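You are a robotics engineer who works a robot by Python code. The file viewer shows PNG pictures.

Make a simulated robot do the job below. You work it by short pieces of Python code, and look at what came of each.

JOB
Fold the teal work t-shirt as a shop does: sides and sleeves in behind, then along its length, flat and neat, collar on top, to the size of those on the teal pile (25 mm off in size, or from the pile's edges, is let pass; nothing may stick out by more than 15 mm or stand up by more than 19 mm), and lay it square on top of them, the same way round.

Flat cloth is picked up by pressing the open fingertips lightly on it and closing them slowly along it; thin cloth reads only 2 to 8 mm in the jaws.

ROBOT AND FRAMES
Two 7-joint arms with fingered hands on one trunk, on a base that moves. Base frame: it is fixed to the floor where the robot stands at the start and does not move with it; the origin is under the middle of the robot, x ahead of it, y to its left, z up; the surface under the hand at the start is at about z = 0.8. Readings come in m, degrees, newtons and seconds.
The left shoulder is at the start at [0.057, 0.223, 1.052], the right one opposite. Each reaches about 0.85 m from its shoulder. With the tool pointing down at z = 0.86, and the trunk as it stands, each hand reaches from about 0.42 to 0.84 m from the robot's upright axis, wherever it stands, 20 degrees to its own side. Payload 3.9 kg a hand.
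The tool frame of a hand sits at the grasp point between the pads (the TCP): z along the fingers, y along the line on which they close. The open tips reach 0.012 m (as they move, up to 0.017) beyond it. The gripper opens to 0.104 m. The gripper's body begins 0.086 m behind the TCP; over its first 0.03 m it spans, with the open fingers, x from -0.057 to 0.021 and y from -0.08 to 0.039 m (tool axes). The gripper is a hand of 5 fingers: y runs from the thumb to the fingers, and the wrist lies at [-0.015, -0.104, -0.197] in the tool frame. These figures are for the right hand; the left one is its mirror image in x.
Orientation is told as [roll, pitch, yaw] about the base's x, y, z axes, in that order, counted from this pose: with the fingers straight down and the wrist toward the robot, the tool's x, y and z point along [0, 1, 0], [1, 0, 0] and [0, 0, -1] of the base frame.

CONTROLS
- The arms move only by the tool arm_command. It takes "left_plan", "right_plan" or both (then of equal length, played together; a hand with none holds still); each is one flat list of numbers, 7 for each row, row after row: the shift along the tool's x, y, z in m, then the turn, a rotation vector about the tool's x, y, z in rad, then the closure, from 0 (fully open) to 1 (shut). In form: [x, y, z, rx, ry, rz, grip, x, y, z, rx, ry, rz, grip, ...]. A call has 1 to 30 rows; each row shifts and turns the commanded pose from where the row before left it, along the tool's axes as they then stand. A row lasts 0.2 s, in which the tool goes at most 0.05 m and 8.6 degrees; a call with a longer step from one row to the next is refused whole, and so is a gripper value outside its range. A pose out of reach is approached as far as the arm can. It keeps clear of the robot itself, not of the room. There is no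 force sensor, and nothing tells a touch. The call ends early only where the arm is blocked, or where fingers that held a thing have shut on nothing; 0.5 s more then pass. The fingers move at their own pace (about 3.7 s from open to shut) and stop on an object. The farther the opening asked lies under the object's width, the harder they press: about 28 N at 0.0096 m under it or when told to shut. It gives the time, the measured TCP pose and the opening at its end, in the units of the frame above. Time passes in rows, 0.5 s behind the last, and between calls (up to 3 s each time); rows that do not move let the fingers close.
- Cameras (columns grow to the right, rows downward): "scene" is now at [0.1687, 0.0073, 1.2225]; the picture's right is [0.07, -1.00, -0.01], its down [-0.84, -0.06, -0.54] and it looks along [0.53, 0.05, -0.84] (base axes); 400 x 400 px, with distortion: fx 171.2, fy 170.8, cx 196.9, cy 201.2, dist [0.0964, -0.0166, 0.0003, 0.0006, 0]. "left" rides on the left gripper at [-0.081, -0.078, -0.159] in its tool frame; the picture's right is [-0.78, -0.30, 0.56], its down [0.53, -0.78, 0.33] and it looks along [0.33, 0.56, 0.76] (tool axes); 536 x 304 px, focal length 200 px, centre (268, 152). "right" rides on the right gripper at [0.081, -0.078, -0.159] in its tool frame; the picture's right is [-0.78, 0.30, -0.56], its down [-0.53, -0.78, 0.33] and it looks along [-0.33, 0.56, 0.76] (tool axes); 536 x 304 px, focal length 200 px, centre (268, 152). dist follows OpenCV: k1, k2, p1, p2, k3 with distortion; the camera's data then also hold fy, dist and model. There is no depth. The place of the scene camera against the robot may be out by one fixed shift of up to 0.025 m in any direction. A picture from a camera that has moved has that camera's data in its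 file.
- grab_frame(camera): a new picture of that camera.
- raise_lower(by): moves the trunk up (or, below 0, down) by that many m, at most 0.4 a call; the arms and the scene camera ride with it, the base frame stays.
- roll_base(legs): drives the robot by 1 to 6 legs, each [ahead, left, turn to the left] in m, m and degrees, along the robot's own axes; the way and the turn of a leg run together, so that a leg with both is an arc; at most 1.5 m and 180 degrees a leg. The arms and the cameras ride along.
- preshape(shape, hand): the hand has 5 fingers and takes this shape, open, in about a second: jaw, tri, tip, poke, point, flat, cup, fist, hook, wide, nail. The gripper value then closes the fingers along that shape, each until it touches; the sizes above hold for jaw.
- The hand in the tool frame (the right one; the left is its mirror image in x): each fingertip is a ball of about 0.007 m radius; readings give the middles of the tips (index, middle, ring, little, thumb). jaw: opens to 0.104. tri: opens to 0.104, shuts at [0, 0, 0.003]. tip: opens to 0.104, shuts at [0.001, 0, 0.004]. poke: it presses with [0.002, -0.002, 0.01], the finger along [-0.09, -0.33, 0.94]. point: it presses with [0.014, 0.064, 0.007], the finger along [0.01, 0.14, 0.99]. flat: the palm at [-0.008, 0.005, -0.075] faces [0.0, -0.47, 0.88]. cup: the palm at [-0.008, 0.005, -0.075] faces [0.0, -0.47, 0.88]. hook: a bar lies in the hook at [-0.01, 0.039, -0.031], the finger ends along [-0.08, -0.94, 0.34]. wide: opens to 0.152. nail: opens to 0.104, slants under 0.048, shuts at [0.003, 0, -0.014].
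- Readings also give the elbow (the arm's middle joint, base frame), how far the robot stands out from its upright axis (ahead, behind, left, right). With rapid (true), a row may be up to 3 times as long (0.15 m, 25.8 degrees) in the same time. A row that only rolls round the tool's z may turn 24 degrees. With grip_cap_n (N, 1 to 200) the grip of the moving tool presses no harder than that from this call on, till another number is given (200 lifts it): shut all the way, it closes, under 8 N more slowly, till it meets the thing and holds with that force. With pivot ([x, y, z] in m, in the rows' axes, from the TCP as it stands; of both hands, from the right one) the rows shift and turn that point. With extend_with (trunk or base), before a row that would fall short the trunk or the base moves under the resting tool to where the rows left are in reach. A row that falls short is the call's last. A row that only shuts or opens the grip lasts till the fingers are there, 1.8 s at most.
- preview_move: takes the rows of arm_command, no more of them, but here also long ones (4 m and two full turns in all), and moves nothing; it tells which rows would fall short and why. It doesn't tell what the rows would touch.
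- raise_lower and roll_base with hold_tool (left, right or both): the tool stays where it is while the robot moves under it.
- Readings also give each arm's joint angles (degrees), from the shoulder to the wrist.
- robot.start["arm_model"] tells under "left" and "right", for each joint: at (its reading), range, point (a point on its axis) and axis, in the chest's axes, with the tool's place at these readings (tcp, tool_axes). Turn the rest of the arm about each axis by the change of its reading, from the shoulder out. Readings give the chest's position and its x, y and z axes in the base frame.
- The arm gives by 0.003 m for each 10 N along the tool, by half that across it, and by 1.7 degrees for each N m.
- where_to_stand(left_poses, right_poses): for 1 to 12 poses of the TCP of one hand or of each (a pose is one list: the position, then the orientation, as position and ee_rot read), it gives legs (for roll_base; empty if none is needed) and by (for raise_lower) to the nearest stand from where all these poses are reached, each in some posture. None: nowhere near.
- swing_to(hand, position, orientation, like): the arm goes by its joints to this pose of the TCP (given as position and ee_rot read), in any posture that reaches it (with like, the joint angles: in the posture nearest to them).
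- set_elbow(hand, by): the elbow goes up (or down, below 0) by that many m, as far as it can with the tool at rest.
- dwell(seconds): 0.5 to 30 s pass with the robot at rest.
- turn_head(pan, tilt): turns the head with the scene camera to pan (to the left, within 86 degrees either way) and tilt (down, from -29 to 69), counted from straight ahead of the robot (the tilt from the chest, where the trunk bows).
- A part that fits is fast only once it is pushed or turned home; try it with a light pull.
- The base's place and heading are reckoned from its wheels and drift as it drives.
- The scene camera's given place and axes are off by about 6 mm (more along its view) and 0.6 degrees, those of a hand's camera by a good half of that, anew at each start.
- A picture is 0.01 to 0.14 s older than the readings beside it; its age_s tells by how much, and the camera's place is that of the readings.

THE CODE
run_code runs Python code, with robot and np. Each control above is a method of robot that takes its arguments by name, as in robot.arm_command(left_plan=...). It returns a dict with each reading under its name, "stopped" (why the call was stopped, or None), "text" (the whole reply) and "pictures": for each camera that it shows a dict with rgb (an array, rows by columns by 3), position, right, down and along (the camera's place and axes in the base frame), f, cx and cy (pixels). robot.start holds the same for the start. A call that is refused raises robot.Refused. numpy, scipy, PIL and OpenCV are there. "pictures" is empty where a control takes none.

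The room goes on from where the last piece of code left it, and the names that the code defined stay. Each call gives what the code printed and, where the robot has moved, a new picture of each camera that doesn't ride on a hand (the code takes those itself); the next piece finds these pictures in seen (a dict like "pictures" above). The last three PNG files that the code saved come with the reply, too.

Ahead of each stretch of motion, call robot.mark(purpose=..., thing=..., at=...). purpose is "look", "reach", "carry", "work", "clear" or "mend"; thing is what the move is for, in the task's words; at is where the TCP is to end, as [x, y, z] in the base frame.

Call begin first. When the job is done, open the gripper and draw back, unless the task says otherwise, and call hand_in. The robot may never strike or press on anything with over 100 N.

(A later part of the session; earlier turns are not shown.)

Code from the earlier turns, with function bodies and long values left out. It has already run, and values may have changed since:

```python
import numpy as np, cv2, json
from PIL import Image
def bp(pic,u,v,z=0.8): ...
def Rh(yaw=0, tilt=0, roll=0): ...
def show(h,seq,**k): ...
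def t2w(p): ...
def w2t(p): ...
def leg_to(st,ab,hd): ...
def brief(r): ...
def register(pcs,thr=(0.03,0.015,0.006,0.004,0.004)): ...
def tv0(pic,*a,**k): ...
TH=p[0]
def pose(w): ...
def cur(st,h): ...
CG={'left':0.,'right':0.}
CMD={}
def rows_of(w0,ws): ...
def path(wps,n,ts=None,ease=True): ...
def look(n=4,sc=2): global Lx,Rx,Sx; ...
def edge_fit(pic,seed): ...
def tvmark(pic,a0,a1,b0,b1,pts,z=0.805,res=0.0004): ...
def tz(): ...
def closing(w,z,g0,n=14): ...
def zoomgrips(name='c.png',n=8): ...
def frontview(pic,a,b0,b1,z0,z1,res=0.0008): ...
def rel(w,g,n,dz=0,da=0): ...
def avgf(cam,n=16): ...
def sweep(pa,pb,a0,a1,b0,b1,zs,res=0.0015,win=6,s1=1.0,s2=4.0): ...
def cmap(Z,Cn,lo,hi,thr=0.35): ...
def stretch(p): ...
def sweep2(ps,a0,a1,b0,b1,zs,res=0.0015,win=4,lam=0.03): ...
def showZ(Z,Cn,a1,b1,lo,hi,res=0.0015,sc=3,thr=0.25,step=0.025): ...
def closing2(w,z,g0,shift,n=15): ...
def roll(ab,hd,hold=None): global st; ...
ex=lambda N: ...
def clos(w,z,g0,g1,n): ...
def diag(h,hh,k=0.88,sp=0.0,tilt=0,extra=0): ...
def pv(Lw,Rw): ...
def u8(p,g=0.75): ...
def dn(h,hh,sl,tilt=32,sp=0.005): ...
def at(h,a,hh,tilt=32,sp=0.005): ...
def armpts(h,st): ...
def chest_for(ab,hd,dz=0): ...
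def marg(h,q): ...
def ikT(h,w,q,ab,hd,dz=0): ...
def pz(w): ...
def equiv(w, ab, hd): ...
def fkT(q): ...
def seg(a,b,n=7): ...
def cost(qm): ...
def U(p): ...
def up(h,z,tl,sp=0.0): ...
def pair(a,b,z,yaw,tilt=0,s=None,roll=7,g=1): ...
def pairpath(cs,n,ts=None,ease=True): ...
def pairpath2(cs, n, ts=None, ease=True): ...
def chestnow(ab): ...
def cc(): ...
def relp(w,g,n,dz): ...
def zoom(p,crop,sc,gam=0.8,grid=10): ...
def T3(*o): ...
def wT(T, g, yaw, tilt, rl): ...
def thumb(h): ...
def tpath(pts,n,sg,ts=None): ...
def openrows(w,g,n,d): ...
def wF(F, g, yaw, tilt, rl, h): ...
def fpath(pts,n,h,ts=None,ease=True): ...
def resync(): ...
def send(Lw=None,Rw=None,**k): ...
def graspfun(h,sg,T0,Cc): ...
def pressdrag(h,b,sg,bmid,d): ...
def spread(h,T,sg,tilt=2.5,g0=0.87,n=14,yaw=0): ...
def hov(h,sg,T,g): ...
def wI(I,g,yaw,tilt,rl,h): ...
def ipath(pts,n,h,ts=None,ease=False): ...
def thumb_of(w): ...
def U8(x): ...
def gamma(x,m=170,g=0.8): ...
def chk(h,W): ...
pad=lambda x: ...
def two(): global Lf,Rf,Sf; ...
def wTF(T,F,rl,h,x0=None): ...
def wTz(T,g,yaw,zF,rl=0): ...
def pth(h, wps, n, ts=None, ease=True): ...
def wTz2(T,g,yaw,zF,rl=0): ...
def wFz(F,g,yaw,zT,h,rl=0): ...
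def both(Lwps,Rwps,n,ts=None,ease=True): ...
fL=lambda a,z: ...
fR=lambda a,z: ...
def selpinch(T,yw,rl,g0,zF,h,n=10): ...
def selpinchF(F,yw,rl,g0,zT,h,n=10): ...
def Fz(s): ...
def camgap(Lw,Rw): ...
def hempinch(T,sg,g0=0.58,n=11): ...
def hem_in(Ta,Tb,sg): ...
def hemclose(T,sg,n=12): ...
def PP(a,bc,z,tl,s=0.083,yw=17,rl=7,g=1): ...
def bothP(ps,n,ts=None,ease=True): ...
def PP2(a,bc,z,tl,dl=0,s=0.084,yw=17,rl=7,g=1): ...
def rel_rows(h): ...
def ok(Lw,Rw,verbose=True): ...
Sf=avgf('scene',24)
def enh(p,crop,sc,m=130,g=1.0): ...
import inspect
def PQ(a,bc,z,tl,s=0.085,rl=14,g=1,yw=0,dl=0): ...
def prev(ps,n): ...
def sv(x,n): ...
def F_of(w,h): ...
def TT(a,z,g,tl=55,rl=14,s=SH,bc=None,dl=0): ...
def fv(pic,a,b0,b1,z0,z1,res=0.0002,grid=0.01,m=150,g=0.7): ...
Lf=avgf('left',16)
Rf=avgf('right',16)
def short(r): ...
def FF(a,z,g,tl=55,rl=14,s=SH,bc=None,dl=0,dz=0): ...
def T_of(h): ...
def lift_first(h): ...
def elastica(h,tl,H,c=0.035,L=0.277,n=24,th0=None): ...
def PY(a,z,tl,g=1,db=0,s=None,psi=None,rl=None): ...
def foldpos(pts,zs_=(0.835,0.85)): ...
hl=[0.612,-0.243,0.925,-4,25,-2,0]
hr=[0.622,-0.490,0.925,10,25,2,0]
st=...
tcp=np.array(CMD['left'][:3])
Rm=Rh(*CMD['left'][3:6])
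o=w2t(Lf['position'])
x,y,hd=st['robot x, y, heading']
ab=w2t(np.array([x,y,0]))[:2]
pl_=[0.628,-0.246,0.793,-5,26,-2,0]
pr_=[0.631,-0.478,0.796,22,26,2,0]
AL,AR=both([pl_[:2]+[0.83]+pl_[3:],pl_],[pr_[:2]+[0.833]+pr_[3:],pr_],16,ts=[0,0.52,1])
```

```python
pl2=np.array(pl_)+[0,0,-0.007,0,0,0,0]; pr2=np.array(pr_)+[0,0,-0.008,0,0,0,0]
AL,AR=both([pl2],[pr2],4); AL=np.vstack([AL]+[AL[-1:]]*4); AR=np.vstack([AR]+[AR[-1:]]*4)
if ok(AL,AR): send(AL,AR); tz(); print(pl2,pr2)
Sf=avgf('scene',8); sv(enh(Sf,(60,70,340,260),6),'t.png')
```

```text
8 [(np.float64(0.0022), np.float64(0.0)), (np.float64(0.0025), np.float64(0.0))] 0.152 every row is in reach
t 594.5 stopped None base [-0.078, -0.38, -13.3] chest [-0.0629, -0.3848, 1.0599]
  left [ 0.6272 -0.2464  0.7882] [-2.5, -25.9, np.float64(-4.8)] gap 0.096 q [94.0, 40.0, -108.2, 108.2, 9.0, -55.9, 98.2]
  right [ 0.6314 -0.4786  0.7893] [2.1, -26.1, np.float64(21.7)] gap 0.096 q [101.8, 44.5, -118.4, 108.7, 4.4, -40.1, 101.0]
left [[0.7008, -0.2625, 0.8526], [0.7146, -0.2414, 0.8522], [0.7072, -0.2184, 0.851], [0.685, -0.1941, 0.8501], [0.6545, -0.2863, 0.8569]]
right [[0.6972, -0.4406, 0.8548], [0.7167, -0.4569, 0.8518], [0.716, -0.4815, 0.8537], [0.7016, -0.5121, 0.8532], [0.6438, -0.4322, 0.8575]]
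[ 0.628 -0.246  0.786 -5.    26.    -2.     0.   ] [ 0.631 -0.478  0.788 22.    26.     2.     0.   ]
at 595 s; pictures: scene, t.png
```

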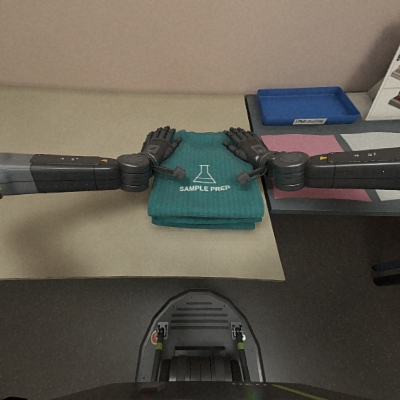

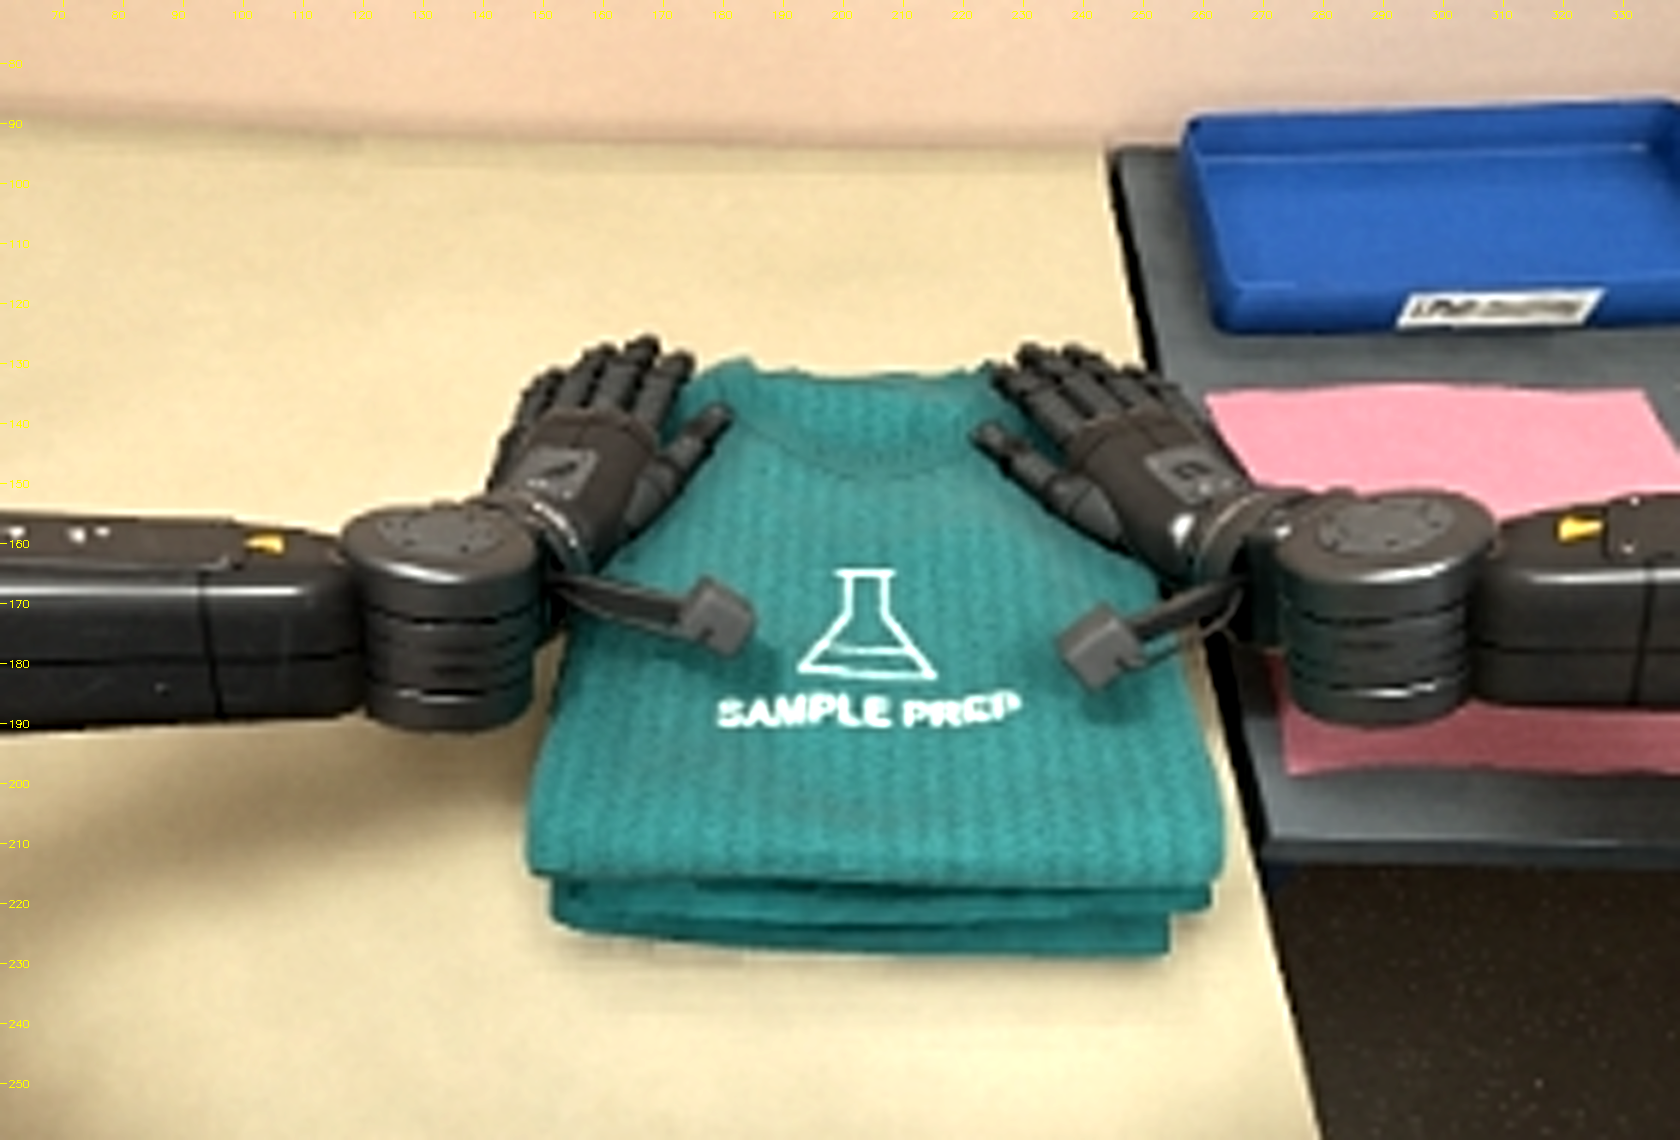

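```python
def camof(w,h):
    sx=1 if h=='right' else -1; Rm=Rh(*w[3:6])
    ax=np.array([[-0.78,0.30*sx,-0.56*sx],[-0.53*sx,-0.78,0.33],[-0.33*sx,0.56,0.76]])
    return np.array(w[:3])+Rm@[0.081*sx,-0.078,-0.159],ax@Rm.T
def pj(w,h,P):
    o,A_=camof(w,h); c=(np.array(P)-o)@A_.T; return (200*c[:,:2]/c[:,2:]+[268,152]).round().astype(int).tolist()
Pc=[[0.375,-0.245,0.865],[0.385,-0.52,0.865],[0.69,-0.23,0.865],[0.70,-0.495,0.865],[0.72,-0.365,0.865]]
for a_,z_,tl_,rl_,yw_,s2 in((0.45,0.95,-15,15,0,0.16),(0.47,0.97,-20,20,0,0.17),(0.47,0.97,-20,15,10,0.17),(0.45,0.97,-10,15,10,0.17),(0.48,0.99,-25,15,10,0.17)):
    wl=[a_-0.008,-0.378+s2,z_,3-yw_,tl_,-rl_,0]; wr=[a_+0.008,-0.378-s2,z_,3+yw_,tl_,rl_,0]
    print((a_,z_,tl_,rl_,yw_),camof(wl,'left')[0].round(2),pj(wl,'left',Pc),pj(wr,'right',Pc))
```

```text
(0.45, 0.95, -15, 15, 0) [ 0.41 -0.26  1.14] [[325, 237], [571, 143], [241, 54], [390, -26], [307, 5]] [[-30, 140], [210, 241], [144, -30], [292, 54], [230, 6]]
(0.47, 0.97, -20, 20, 0) [ 0.45 -0.23  1.16] [[327, 243], [532, 168], [248, 58], [395, -5], [316, 16]] [[7, 164], [207, 245], [138, -9], [284, 58], [221, 15]]
(0.47, 0.97, -20, 15, 10) [ 0.44 -0.24  1.16] [[343, 230], [536, 111], [227, 66], [358, -30], [284, 9]] [[4, 107], [191, 232], [177, -35], [305, 65], [253, 9]]
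(0.45, 0.97, -10, 15, 10) [ 0.39 -0.24  1.16] [[342, 231], [537, 109], [235, 80], [352, -1], [287, 32]] [[5, 106], [194, 234], [184, -4], [298, 79], [251, 33]]
(0.48, 0.99, -25, 15, 10) [ 0.47 -0.25  1.18] [[341, 225], [517, 116], [228, 66], [359, -33], [284, 7]] [[21, 112], [193, 226], [175, -38], [304, 64], [252, 6]]
at 595 s; pictures: none, as the robot has not moved
```

```python
wl=[0.442,-0.203,0.985,3,-13,-22,0]; wr=[0.458,-0.553,0.985,3,-13,22,0]
print(pj(wl,'left',Pc),pj(wr,'right',Pc))
AL,AR=both([pl2+[0,0,0.04,0,0,0,0],(pl2+wl)/2+[0.01,0,0.025,0,2,0,0],wl],[pr2+[0,0,0.04,0,0,0,0],(pr2+wr)/2+[0.01,0,0.025,0,2,0,0],wr],16,ts=[0,0.28,0.62,1])
if ok(AL,AR):
    robot.mark(purpose='clear',thing='teal work t-shirt (hands off after patting)',at=t2w(wr[:3]).tolist())
    send(AL,AR)
two()
sv(enh(Sf,(100,70,310,250),8),'t.png'); sv(np.vstack([np.array(enh(Lf,(100,0,536,304),3,m=130,g=0.8)),np.array(enh(Rf,(0,0,436,304),3,m=130,g=0.8))]),'l.png')
Z,Cn=sweep2([Rf,Lf],0.36,0.745,-0.54,-0.21,np.arange(0.84,0.89,0.001),res=0.001,win=4,lam=0.01)
Image.fromarray(showZ(Z,Cn,0.745,-0.21,0.84,0.885,res=0.001,sc=4,step=0.0125,thr=0.2)).save('z.png')
```

```text
[[326, 238], [519, 168], [254, 72], [384, 21], [315, 37]] [[22, 164], [210, 240], [151, 18], [279, 71], [223, 37]]
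16 [(np.float64(0.0346), np.float64(6.3)), (np.float64(0.0342), np.float64(6.66))] 0.152 every row is in reach
t 598.4 stopped None base [-0.0781, -0.38, -13.3] chest [-0.0632, -0.3848, 1.0596]
  left [ 0.4412 -0.2038  0.9845] [-22.0, 12.8, np.float64(2.9)] gap 0.096 q [128.2, 62.7, -97.0, 124.4, 97.0, -70.2, 73.4]
  right [ 0.4577 -0.5535  0.984 ] [22.0, 12.9, np.float64(3.2)] gap 0.096 q [144.7, 65.3, -116.2, 124.0, 102.2, -64.1, 66.8]
at 598 s; pictures: scene, t.png, l.png, z.png
```

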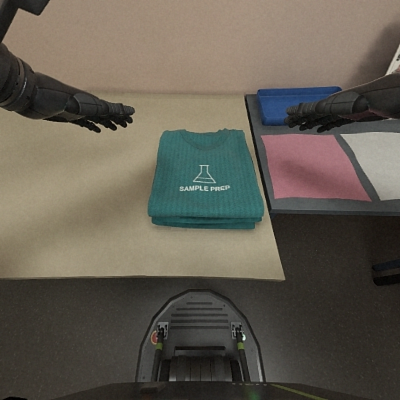

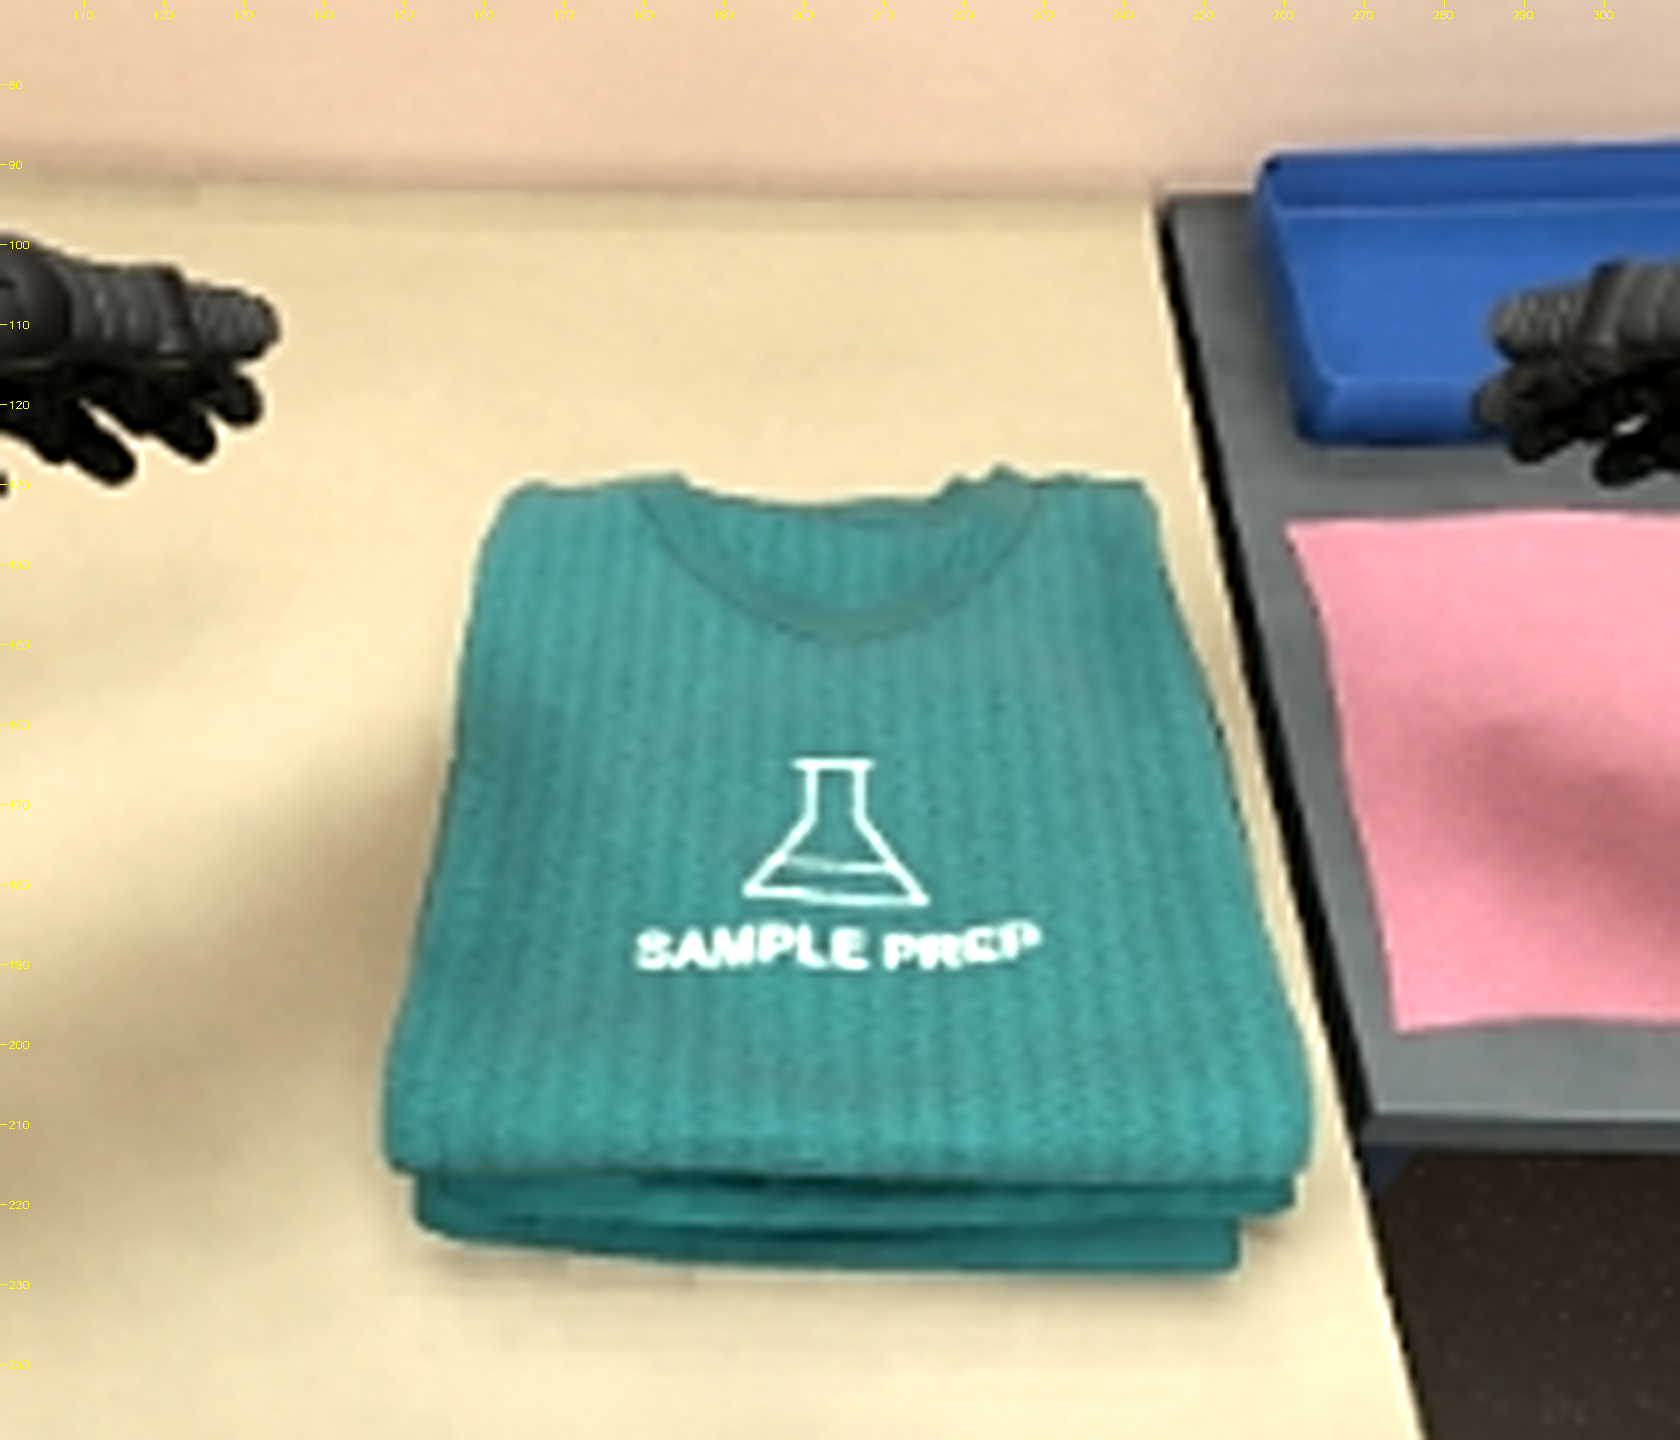

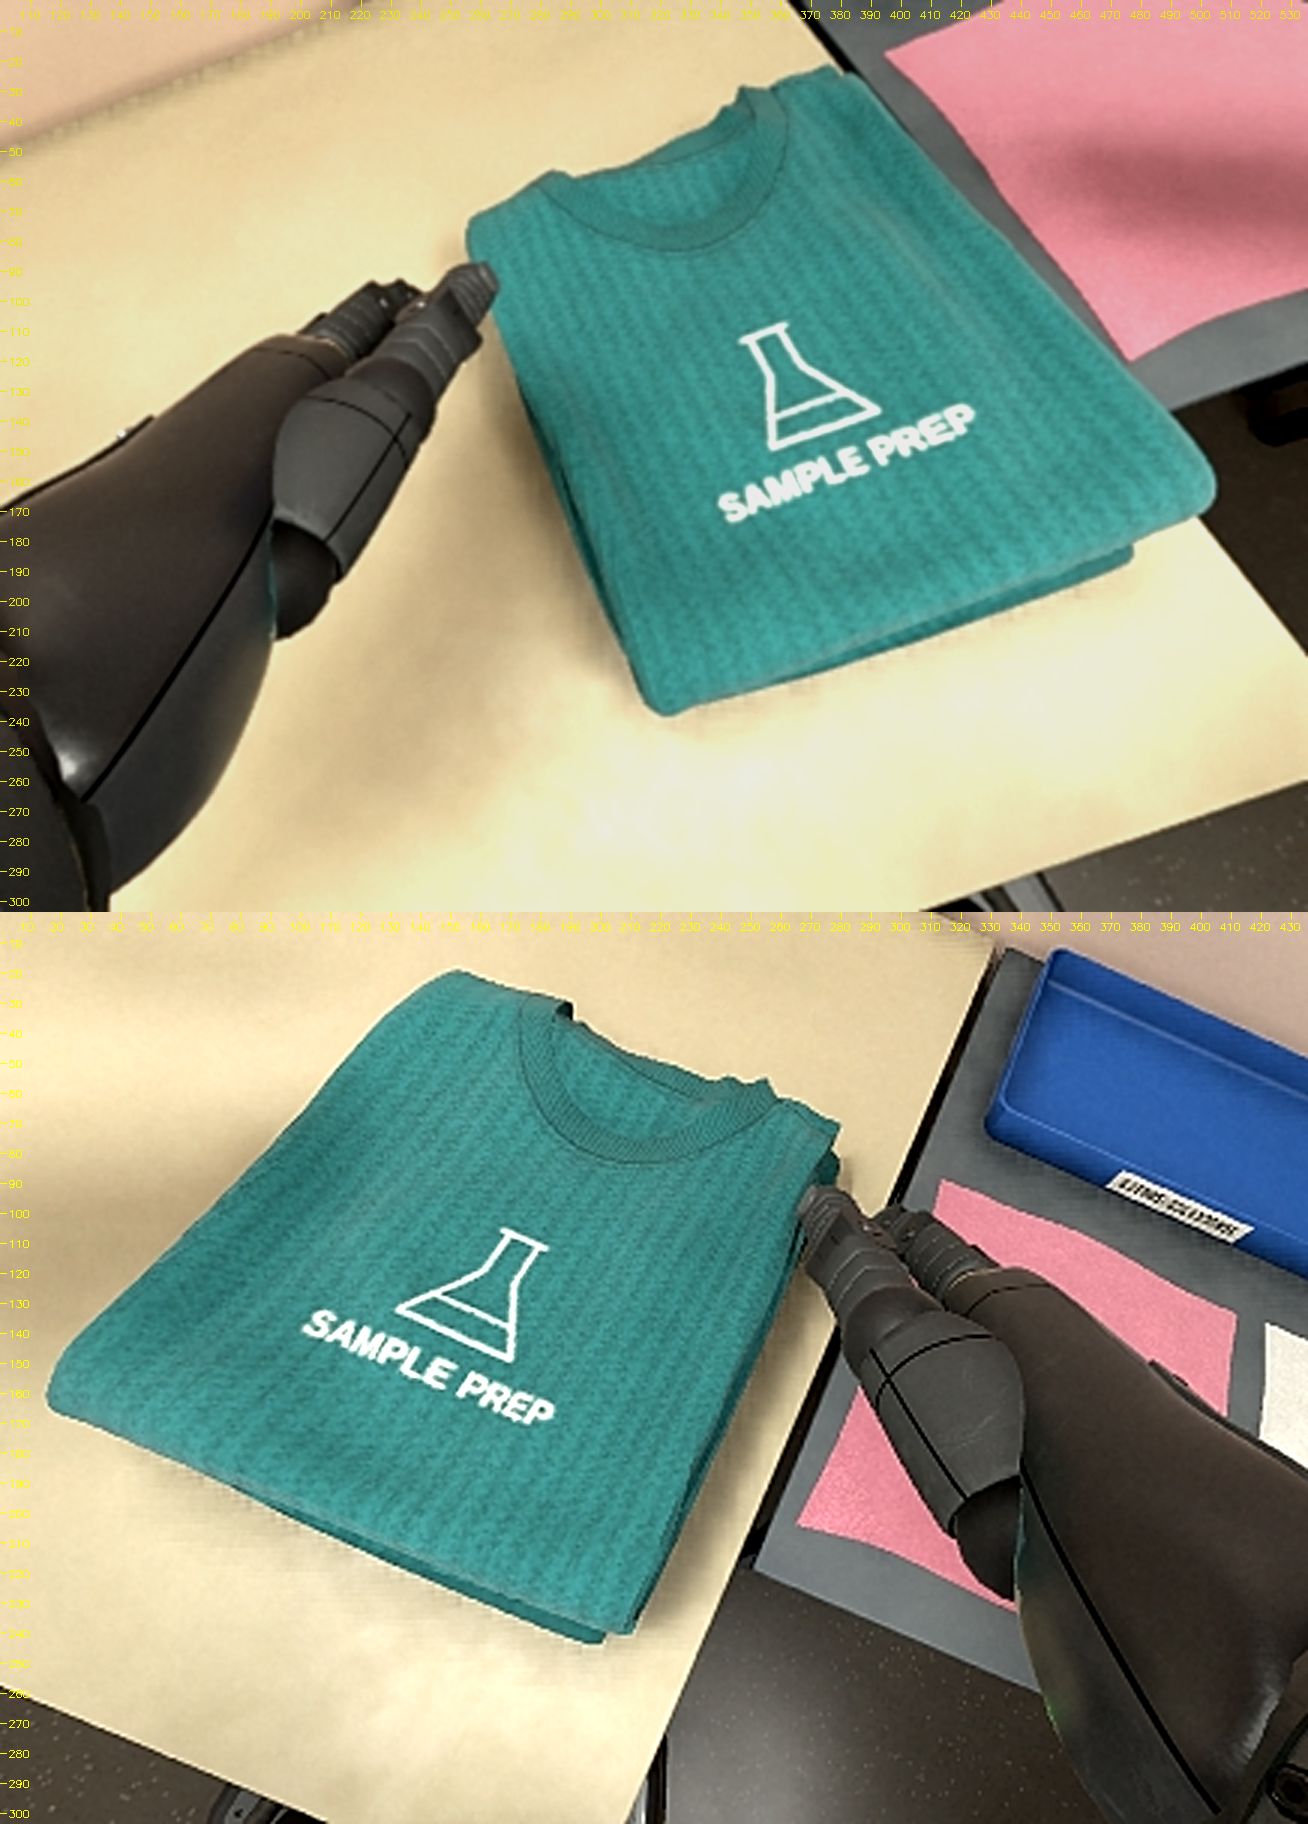

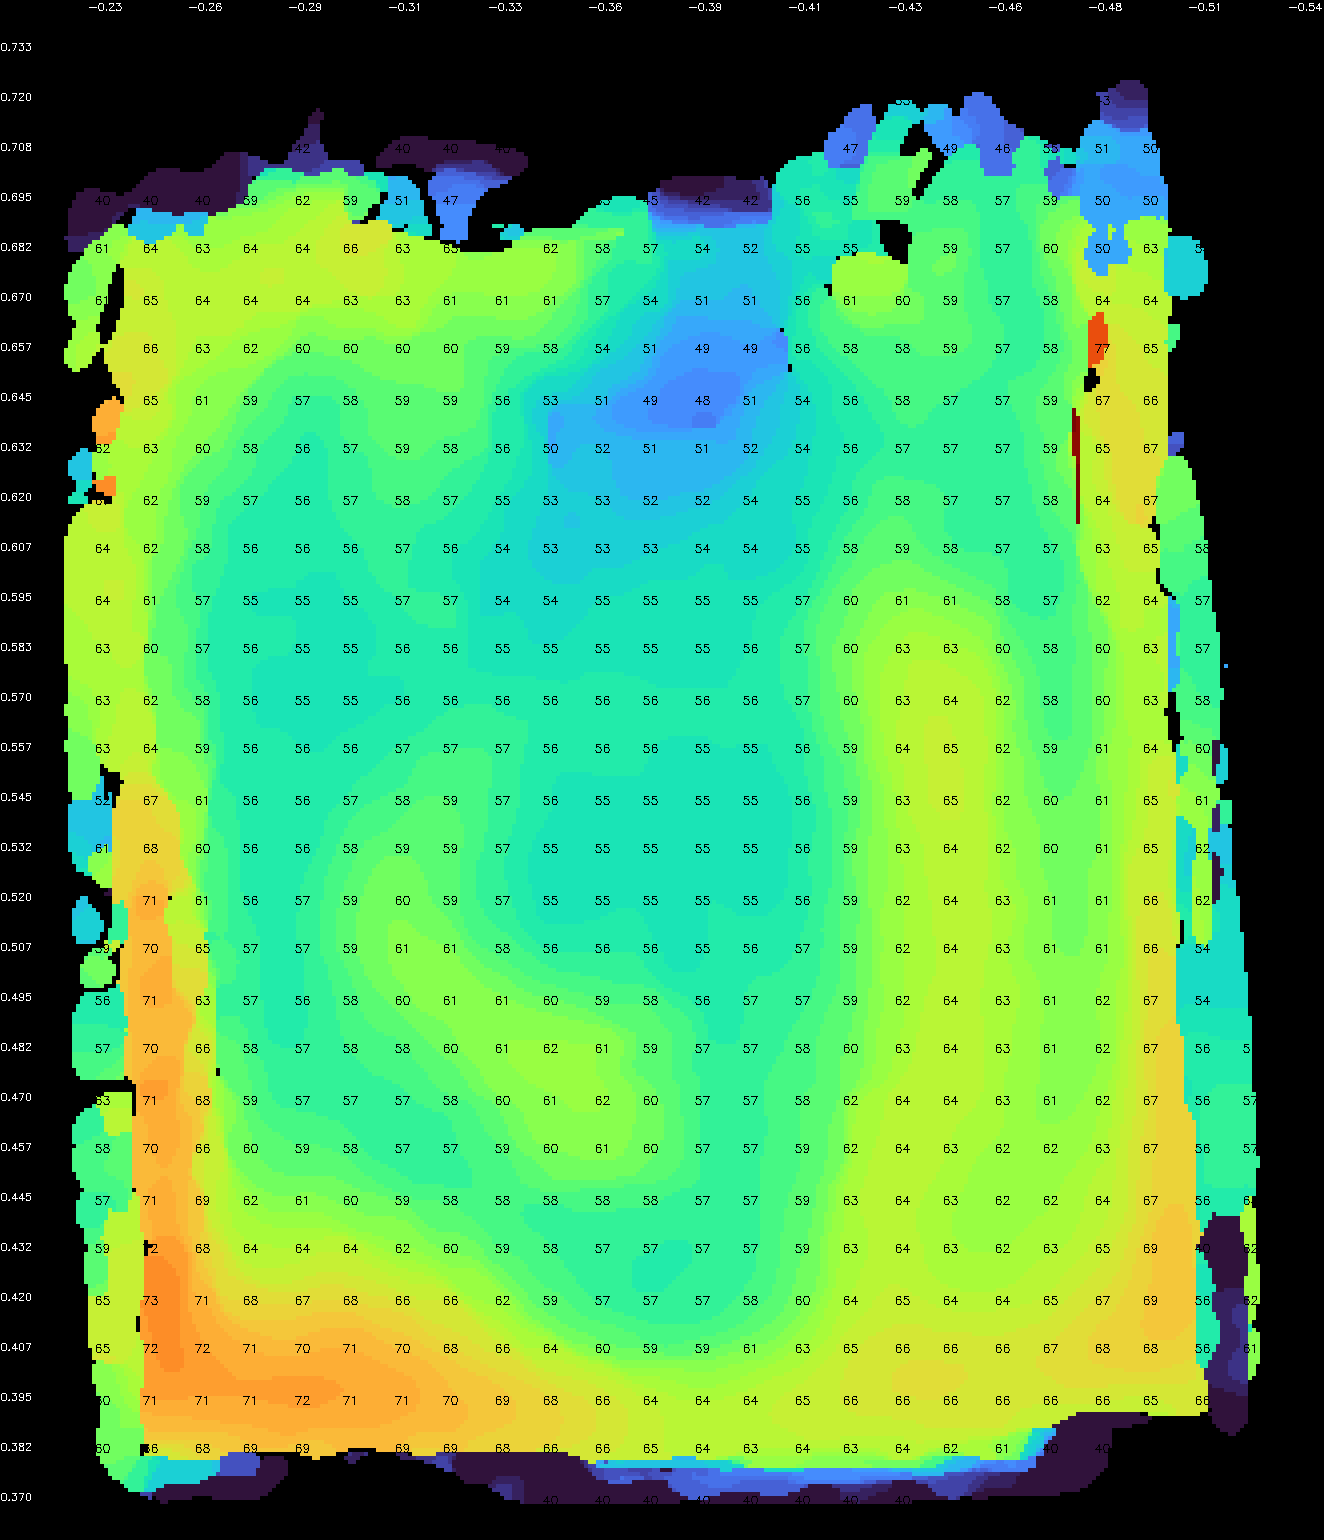

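```python
Sf,Lf,Rf=two()
Z,Cn=sweep2([Rf,Lf],0.36,0.745,-0.54,-0.21,np.arange(0.84,0.89,0.001),res=0.001,win=4,lam=0.01)
Image.fromarray(showZ(Z,Cn,0.745,-0.21,0.84,0.885,res=0.001,sc=4,step=0.0125,thr=0.2)).save('z.png')
Image.fromarray(np.vstack([Lf['rgb'],Rf['rgb']])).resize((1072,1216),Image.LANCZOS).save('lr.png')
Image.fromarray(Sf['rgb']).resize((1000,1000),Image.LANCZOS).save('s.png')
print(CMD)
import inspect
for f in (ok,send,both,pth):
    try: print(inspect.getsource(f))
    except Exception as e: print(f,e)
```

```text
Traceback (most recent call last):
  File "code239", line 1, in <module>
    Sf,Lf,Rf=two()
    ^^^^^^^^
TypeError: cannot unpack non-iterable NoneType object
at 598 s; pictures: none, as the robot has not moved
```

```python
two()
Z,Cn=sweep2([Rf,Lf],0.36,0.745,-0.54,-0.21,np.arange(0.84,0.89,0.001),res=0.001,win=4,lam=0.01)
Image.fromarray(showZ(Z,Cn,0.745,-0.21,0.84,0.885,res=0.001,sc=4,step=0.0125,thr=0.2)).save('z.png')
Image.fromarray(np.vstack([Lf['rgb'],Rf['rgb']])).resize((1072,1216),Image.LANCZOS).save('lr.png')
Image.fromarray(Sf['rgb']).resize((1000,1000),Image.LANCZOS).save('s.png')
print(CMD)
import inspect
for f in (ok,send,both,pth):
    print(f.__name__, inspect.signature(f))
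```

```text
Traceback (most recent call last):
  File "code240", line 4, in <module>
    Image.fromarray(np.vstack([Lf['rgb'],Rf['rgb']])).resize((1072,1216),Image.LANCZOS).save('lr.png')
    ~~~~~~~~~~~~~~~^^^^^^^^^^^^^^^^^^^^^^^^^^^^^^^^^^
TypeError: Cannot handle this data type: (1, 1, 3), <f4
at 598 s; pictures: z.png
```

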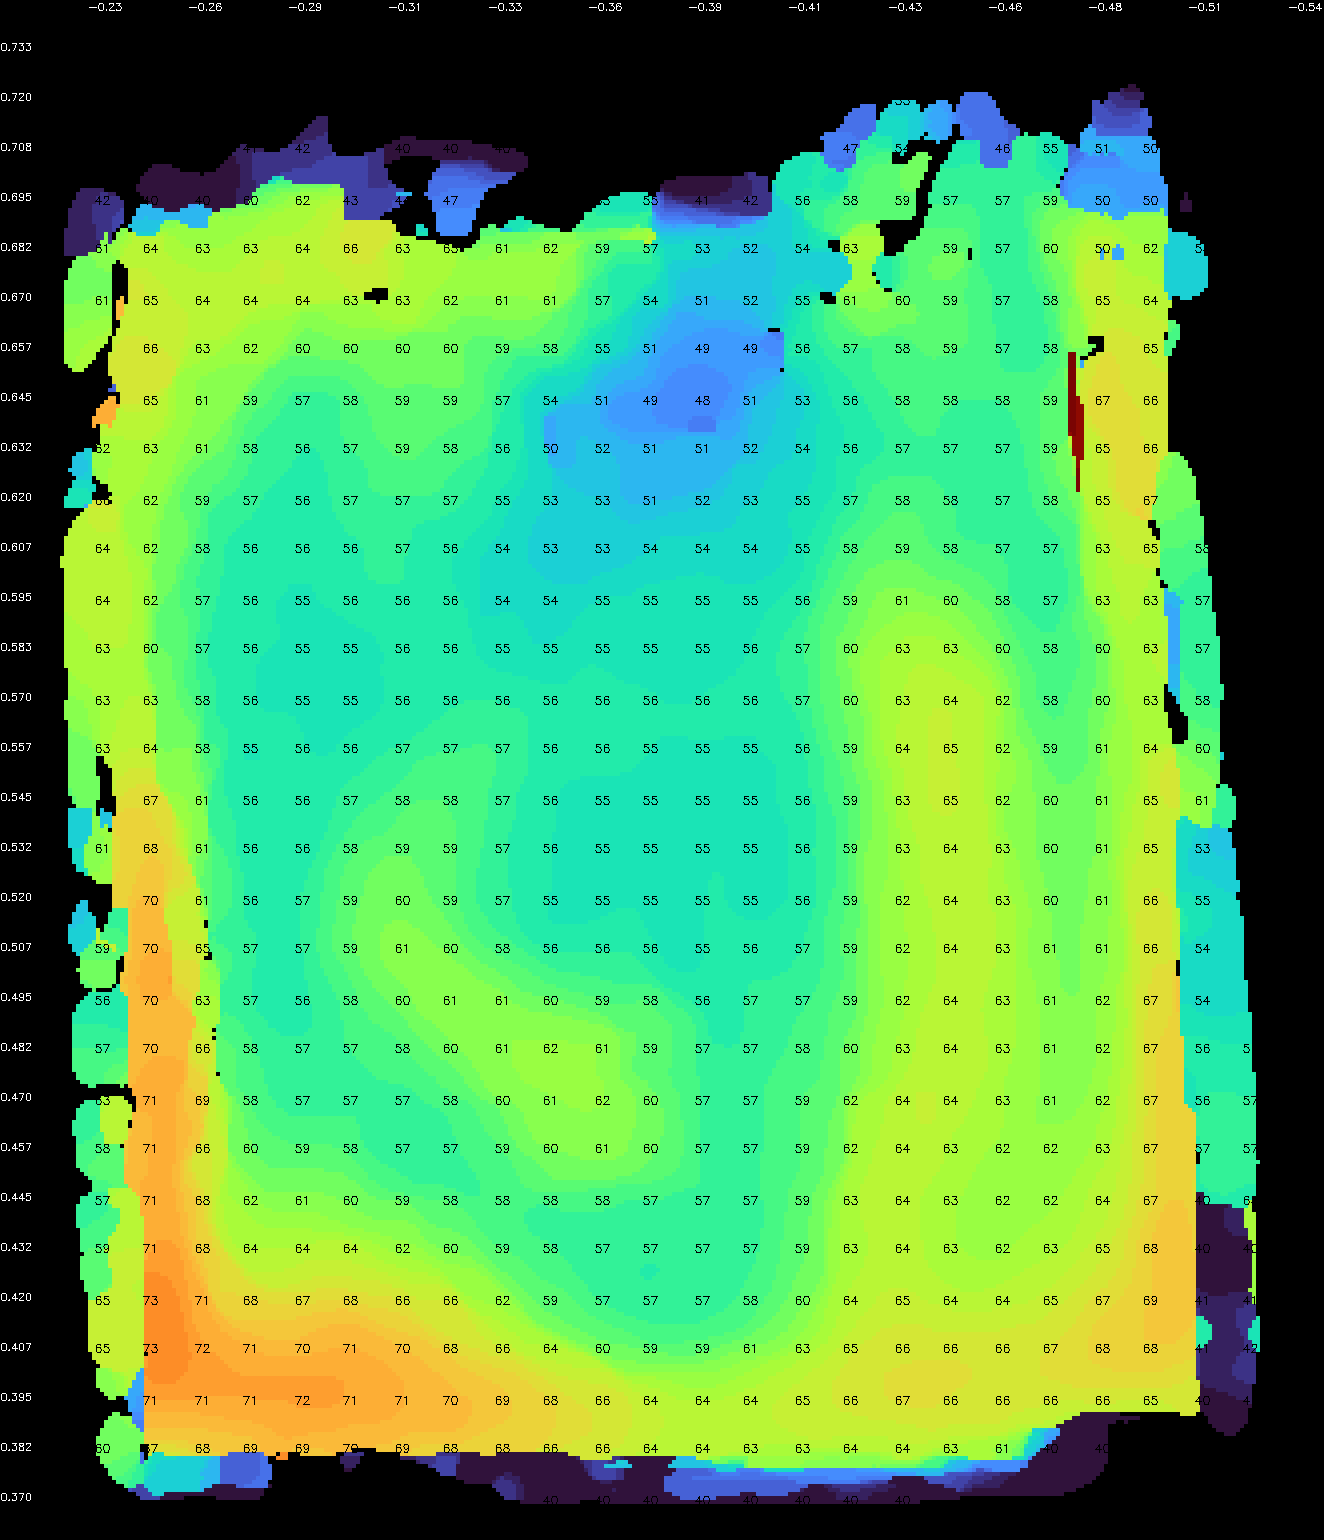

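```python
u8=lambda x: np.clip(x,0,255).astype(np.uint8)
print(Lf['rgb'].max())
Image.fromarray(u8(np.vstack([Lf['rgb'],Rf['rgb']]))).resize((1072,1216),Image.LANCZOS).save('lr.png')
Image.fromarray(u8(Sf['rgb'])).resize((1000,1000),Image.LANCZOS).save('s.png')
print(CMD)
print({k:v for k,v in st.items() if k not in('pictures','text')})
```

```text
239.625
{'left': array([  0.442,  -0.203,   0.985,   3.   , -13.   , -22.   ,   0.   ]), 'right': array([  0.458,  -0.553,   0.985,   3.   , -13.   ,  22.   ,   0.   ])}
{'stopped': None, 'time': 598.4, 'left_position': [0.368, -0.3221, 0.9845], 'left_ee_rot': [-22.0, 12.8, -13.6], 'left_finger_gap': 0.096, 'left_shape': 'flat', 'left_fingertips': [[-0.0109, 0.0953, -0.0249], [0.0115, 0.1059, -0.0202], [0.0336, 0.097, -0.0242], [0.0555, 0.0749, -0.0349], [-0.0408, 0.0556, -0.0469]], 'left_joint angles': [128.2, 62.7, -97.0, 124.4, 97.0, -70.2, 73.4], 'left_elbow': [0.236, 0.063, 1.133], 'right_position': [0.2847, -0.6622, 0.984], 'right_ee_rot': [22.0, 12.9, -13.3], 'right_finger_gap': 0.096, 'right_shape': 'flat', 'right_fingertips': [[0.0119, 0.0958, -0.0242], [-0.0107, 0.1059, -0.0181], [-0.0328, 0.0982, -0.0237], [-0.0557, 0.0756, -0.0362], [0.0403, 0.0572, -0.0474]], 'right_joint angles': [144.7, 65.3, -116.2, 124.0, 102.2, -64.1, 66.8], 'right_elbow': [-0.035, -0.919, 1.156], "left joints allow a turn about the tool's z of": [210.0, -140.0], "right joints allow a turn about the tool's z of": [150.0, -210.0], 'trunk travel left (down, up)': [-0.178, 0.213], 'robot x, y, heading': [-0.0781, -0.38, -13.3], 'stands out': [0.54, 0.42, 0.57, 0.59], 'chest position': [-0.0632, -0.3848, 1.0596], 'chest axes': [[0.9594, -0.2297, -0.1639], [0.2329, 0.9725, 0.0001], [0.1594, -0.0382, 0.9865]], 'head pan, tilt': [0.1, 48.0]}
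at 598 s; pictures: lr.png, s.png
```

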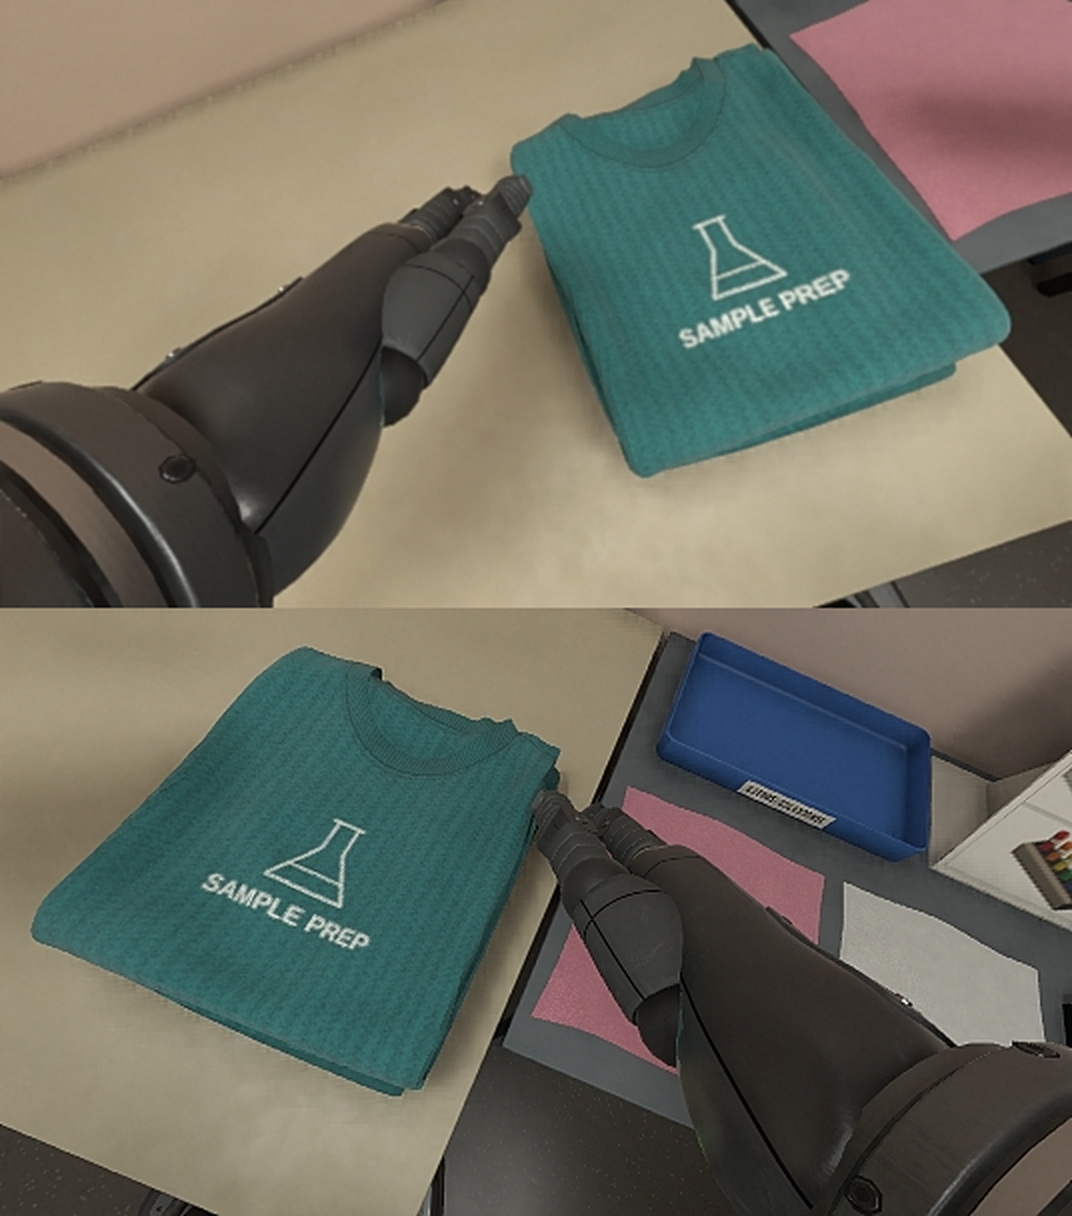

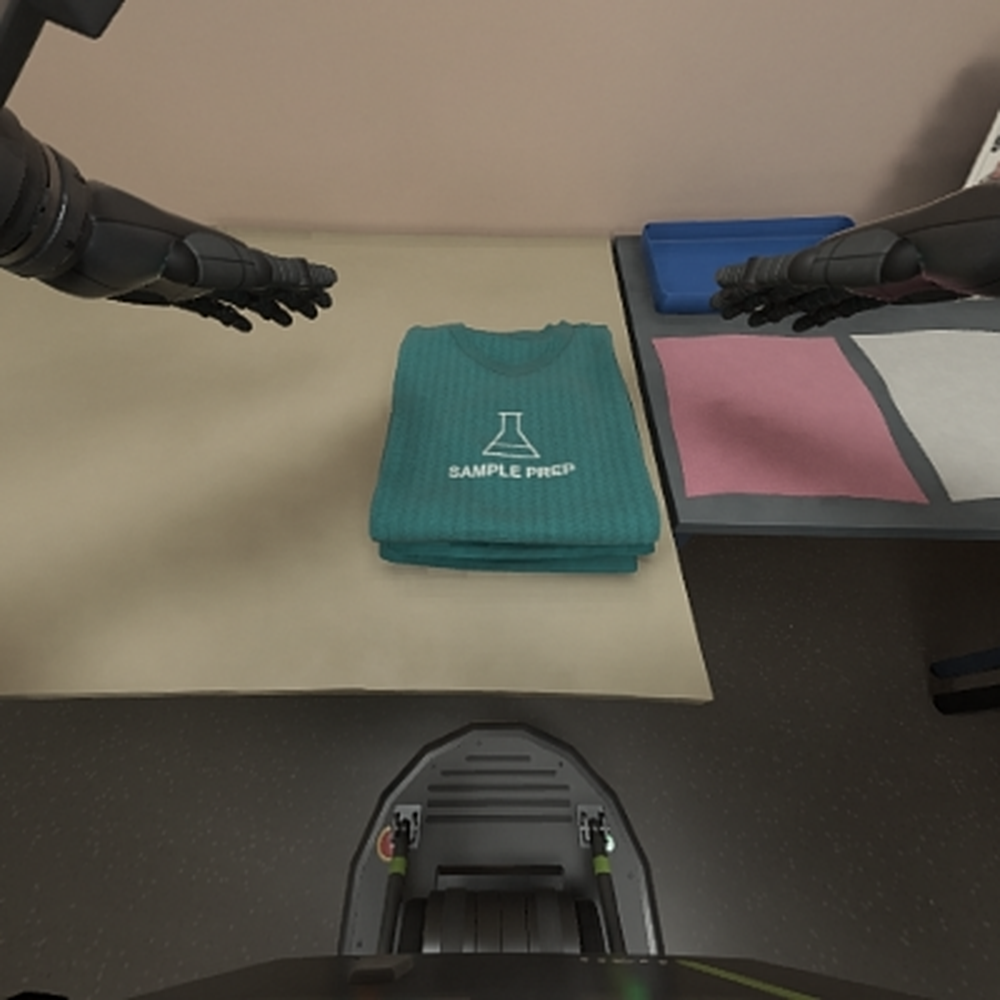

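```python
for yw in (0,15,30,45):
  for a in (0.45,0.47):
    L=[[a,-0.262,0.86,3-yw,26,-2,0],[a,-0.262,0.79,3-yw,26,-2,0]]
    R=[[a,-0.487,0.86,3+yw,26,2,0],[a,-0.487,0.79,3+yw,26,2,0]]
    try:
        Lw,Rw=both(L,R,16,[0.7,1.0])
        print(yw,a,ok(Lw,Rw))
    except Exception as e: print(yw,a,'ERR',repr(e)[:300])
```

```text
0 0.45 ERR ValueError("The length of `y` along `axis`=0 doesn't match the length of `x`")
0 0.47 ERR ValueError("The length of `y` along `axis`=0 doesn't match the length of `x`")
15 0.45 ERR ValueError("The length of `y` along `axis`=0 doesn't match the length of `x`")
15 0.47 ERR ValueError("The length of `y` along `axis`=0 doesn't match the length of `x`")
30 0.45 ERR ValueError("The length of `y` along `axis`=0 doesn't match the length of `x`")
30 0.47 ERR ValueError("The length of `y` along `axis`=0 doesn't match the length of `x`")
45 0.45 ERR ValueError("The length of `y` along `axis`=0 doesn't match the length of `x`")
45 0.47 ERR ValueError("The length of `y` along `axis`=0 doesn't match the length of `x`")
at 598 s; pictures: none, as the robot has not moved
```

```python
for yw in (0,15,30,45):
  for a in (0.45,0.47):
    L=[[a,-0.262,0.86,3-yw,26,-2,0],[a,-0.262,0.79,3-yw,26,-2,0]]
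    R=[[a,-0.487,0.86,3+yw,26,2,0],[a,-0.487,0.79,3+yw,26,2,0]]
    try:
        Lw,Rw=both(L,R,18,[0,0.7,1.0])
        print(yw,a,ok(Lw,Rw))
    except Exception as e: print(yw,a,'ERR',repr(e)[:300])
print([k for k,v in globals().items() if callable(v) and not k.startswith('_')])
```

```text
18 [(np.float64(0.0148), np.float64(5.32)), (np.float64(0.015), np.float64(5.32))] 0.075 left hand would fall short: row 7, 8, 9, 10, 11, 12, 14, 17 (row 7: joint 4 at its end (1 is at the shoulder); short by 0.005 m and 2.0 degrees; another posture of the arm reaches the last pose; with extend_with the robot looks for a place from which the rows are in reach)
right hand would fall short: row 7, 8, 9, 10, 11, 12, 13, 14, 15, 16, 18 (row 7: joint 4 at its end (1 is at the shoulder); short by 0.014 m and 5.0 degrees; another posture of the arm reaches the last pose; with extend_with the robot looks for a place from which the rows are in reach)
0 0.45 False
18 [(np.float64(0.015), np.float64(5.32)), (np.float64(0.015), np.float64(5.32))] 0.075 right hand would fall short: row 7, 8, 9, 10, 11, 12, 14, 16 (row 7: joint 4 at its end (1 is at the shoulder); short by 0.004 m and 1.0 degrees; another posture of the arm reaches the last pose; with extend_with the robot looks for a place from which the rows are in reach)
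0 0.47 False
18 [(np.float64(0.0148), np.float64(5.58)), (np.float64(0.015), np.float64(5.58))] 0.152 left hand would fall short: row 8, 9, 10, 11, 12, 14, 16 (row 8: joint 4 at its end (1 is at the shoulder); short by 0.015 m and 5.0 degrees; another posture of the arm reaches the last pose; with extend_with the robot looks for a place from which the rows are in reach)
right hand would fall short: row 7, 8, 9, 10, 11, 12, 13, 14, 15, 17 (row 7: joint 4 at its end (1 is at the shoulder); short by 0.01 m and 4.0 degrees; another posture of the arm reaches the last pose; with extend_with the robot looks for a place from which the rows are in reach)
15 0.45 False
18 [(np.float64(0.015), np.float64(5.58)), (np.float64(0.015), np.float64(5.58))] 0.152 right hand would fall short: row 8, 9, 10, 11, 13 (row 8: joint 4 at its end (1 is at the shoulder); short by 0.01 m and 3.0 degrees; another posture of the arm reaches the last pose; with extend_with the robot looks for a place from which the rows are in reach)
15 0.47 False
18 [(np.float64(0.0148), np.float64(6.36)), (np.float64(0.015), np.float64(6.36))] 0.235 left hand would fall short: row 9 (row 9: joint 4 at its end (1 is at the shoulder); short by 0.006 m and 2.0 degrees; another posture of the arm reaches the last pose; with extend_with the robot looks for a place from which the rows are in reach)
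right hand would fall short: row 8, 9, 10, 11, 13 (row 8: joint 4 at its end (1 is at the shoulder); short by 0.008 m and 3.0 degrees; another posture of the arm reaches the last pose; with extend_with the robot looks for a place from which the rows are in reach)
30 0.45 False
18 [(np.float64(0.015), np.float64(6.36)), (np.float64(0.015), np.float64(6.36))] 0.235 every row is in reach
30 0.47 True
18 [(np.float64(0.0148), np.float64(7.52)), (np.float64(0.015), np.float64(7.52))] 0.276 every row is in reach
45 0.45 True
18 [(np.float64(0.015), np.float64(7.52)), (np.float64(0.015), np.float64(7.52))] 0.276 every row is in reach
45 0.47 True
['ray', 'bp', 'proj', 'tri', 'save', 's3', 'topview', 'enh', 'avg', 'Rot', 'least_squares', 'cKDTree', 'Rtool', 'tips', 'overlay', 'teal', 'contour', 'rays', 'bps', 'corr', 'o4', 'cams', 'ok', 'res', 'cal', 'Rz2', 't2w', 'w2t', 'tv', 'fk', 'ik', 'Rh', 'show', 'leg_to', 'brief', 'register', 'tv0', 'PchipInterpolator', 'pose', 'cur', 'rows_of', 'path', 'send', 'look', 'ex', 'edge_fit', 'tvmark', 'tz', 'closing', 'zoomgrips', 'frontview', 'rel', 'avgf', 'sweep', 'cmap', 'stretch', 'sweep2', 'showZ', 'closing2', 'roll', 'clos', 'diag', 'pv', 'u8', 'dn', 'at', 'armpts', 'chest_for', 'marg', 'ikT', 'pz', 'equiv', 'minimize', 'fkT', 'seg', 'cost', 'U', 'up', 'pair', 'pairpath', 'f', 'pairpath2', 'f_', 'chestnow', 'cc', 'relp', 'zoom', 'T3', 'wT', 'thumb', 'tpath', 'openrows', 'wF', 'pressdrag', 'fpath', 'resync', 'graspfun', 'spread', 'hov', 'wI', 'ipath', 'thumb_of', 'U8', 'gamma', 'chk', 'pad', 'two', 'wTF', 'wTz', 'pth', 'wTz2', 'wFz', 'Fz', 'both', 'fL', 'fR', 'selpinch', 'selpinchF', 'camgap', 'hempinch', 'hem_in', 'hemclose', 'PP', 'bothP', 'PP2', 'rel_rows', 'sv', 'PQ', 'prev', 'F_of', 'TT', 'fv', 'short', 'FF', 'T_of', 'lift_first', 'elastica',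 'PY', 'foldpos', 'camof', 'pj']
at 598 s; pictures: scene
```

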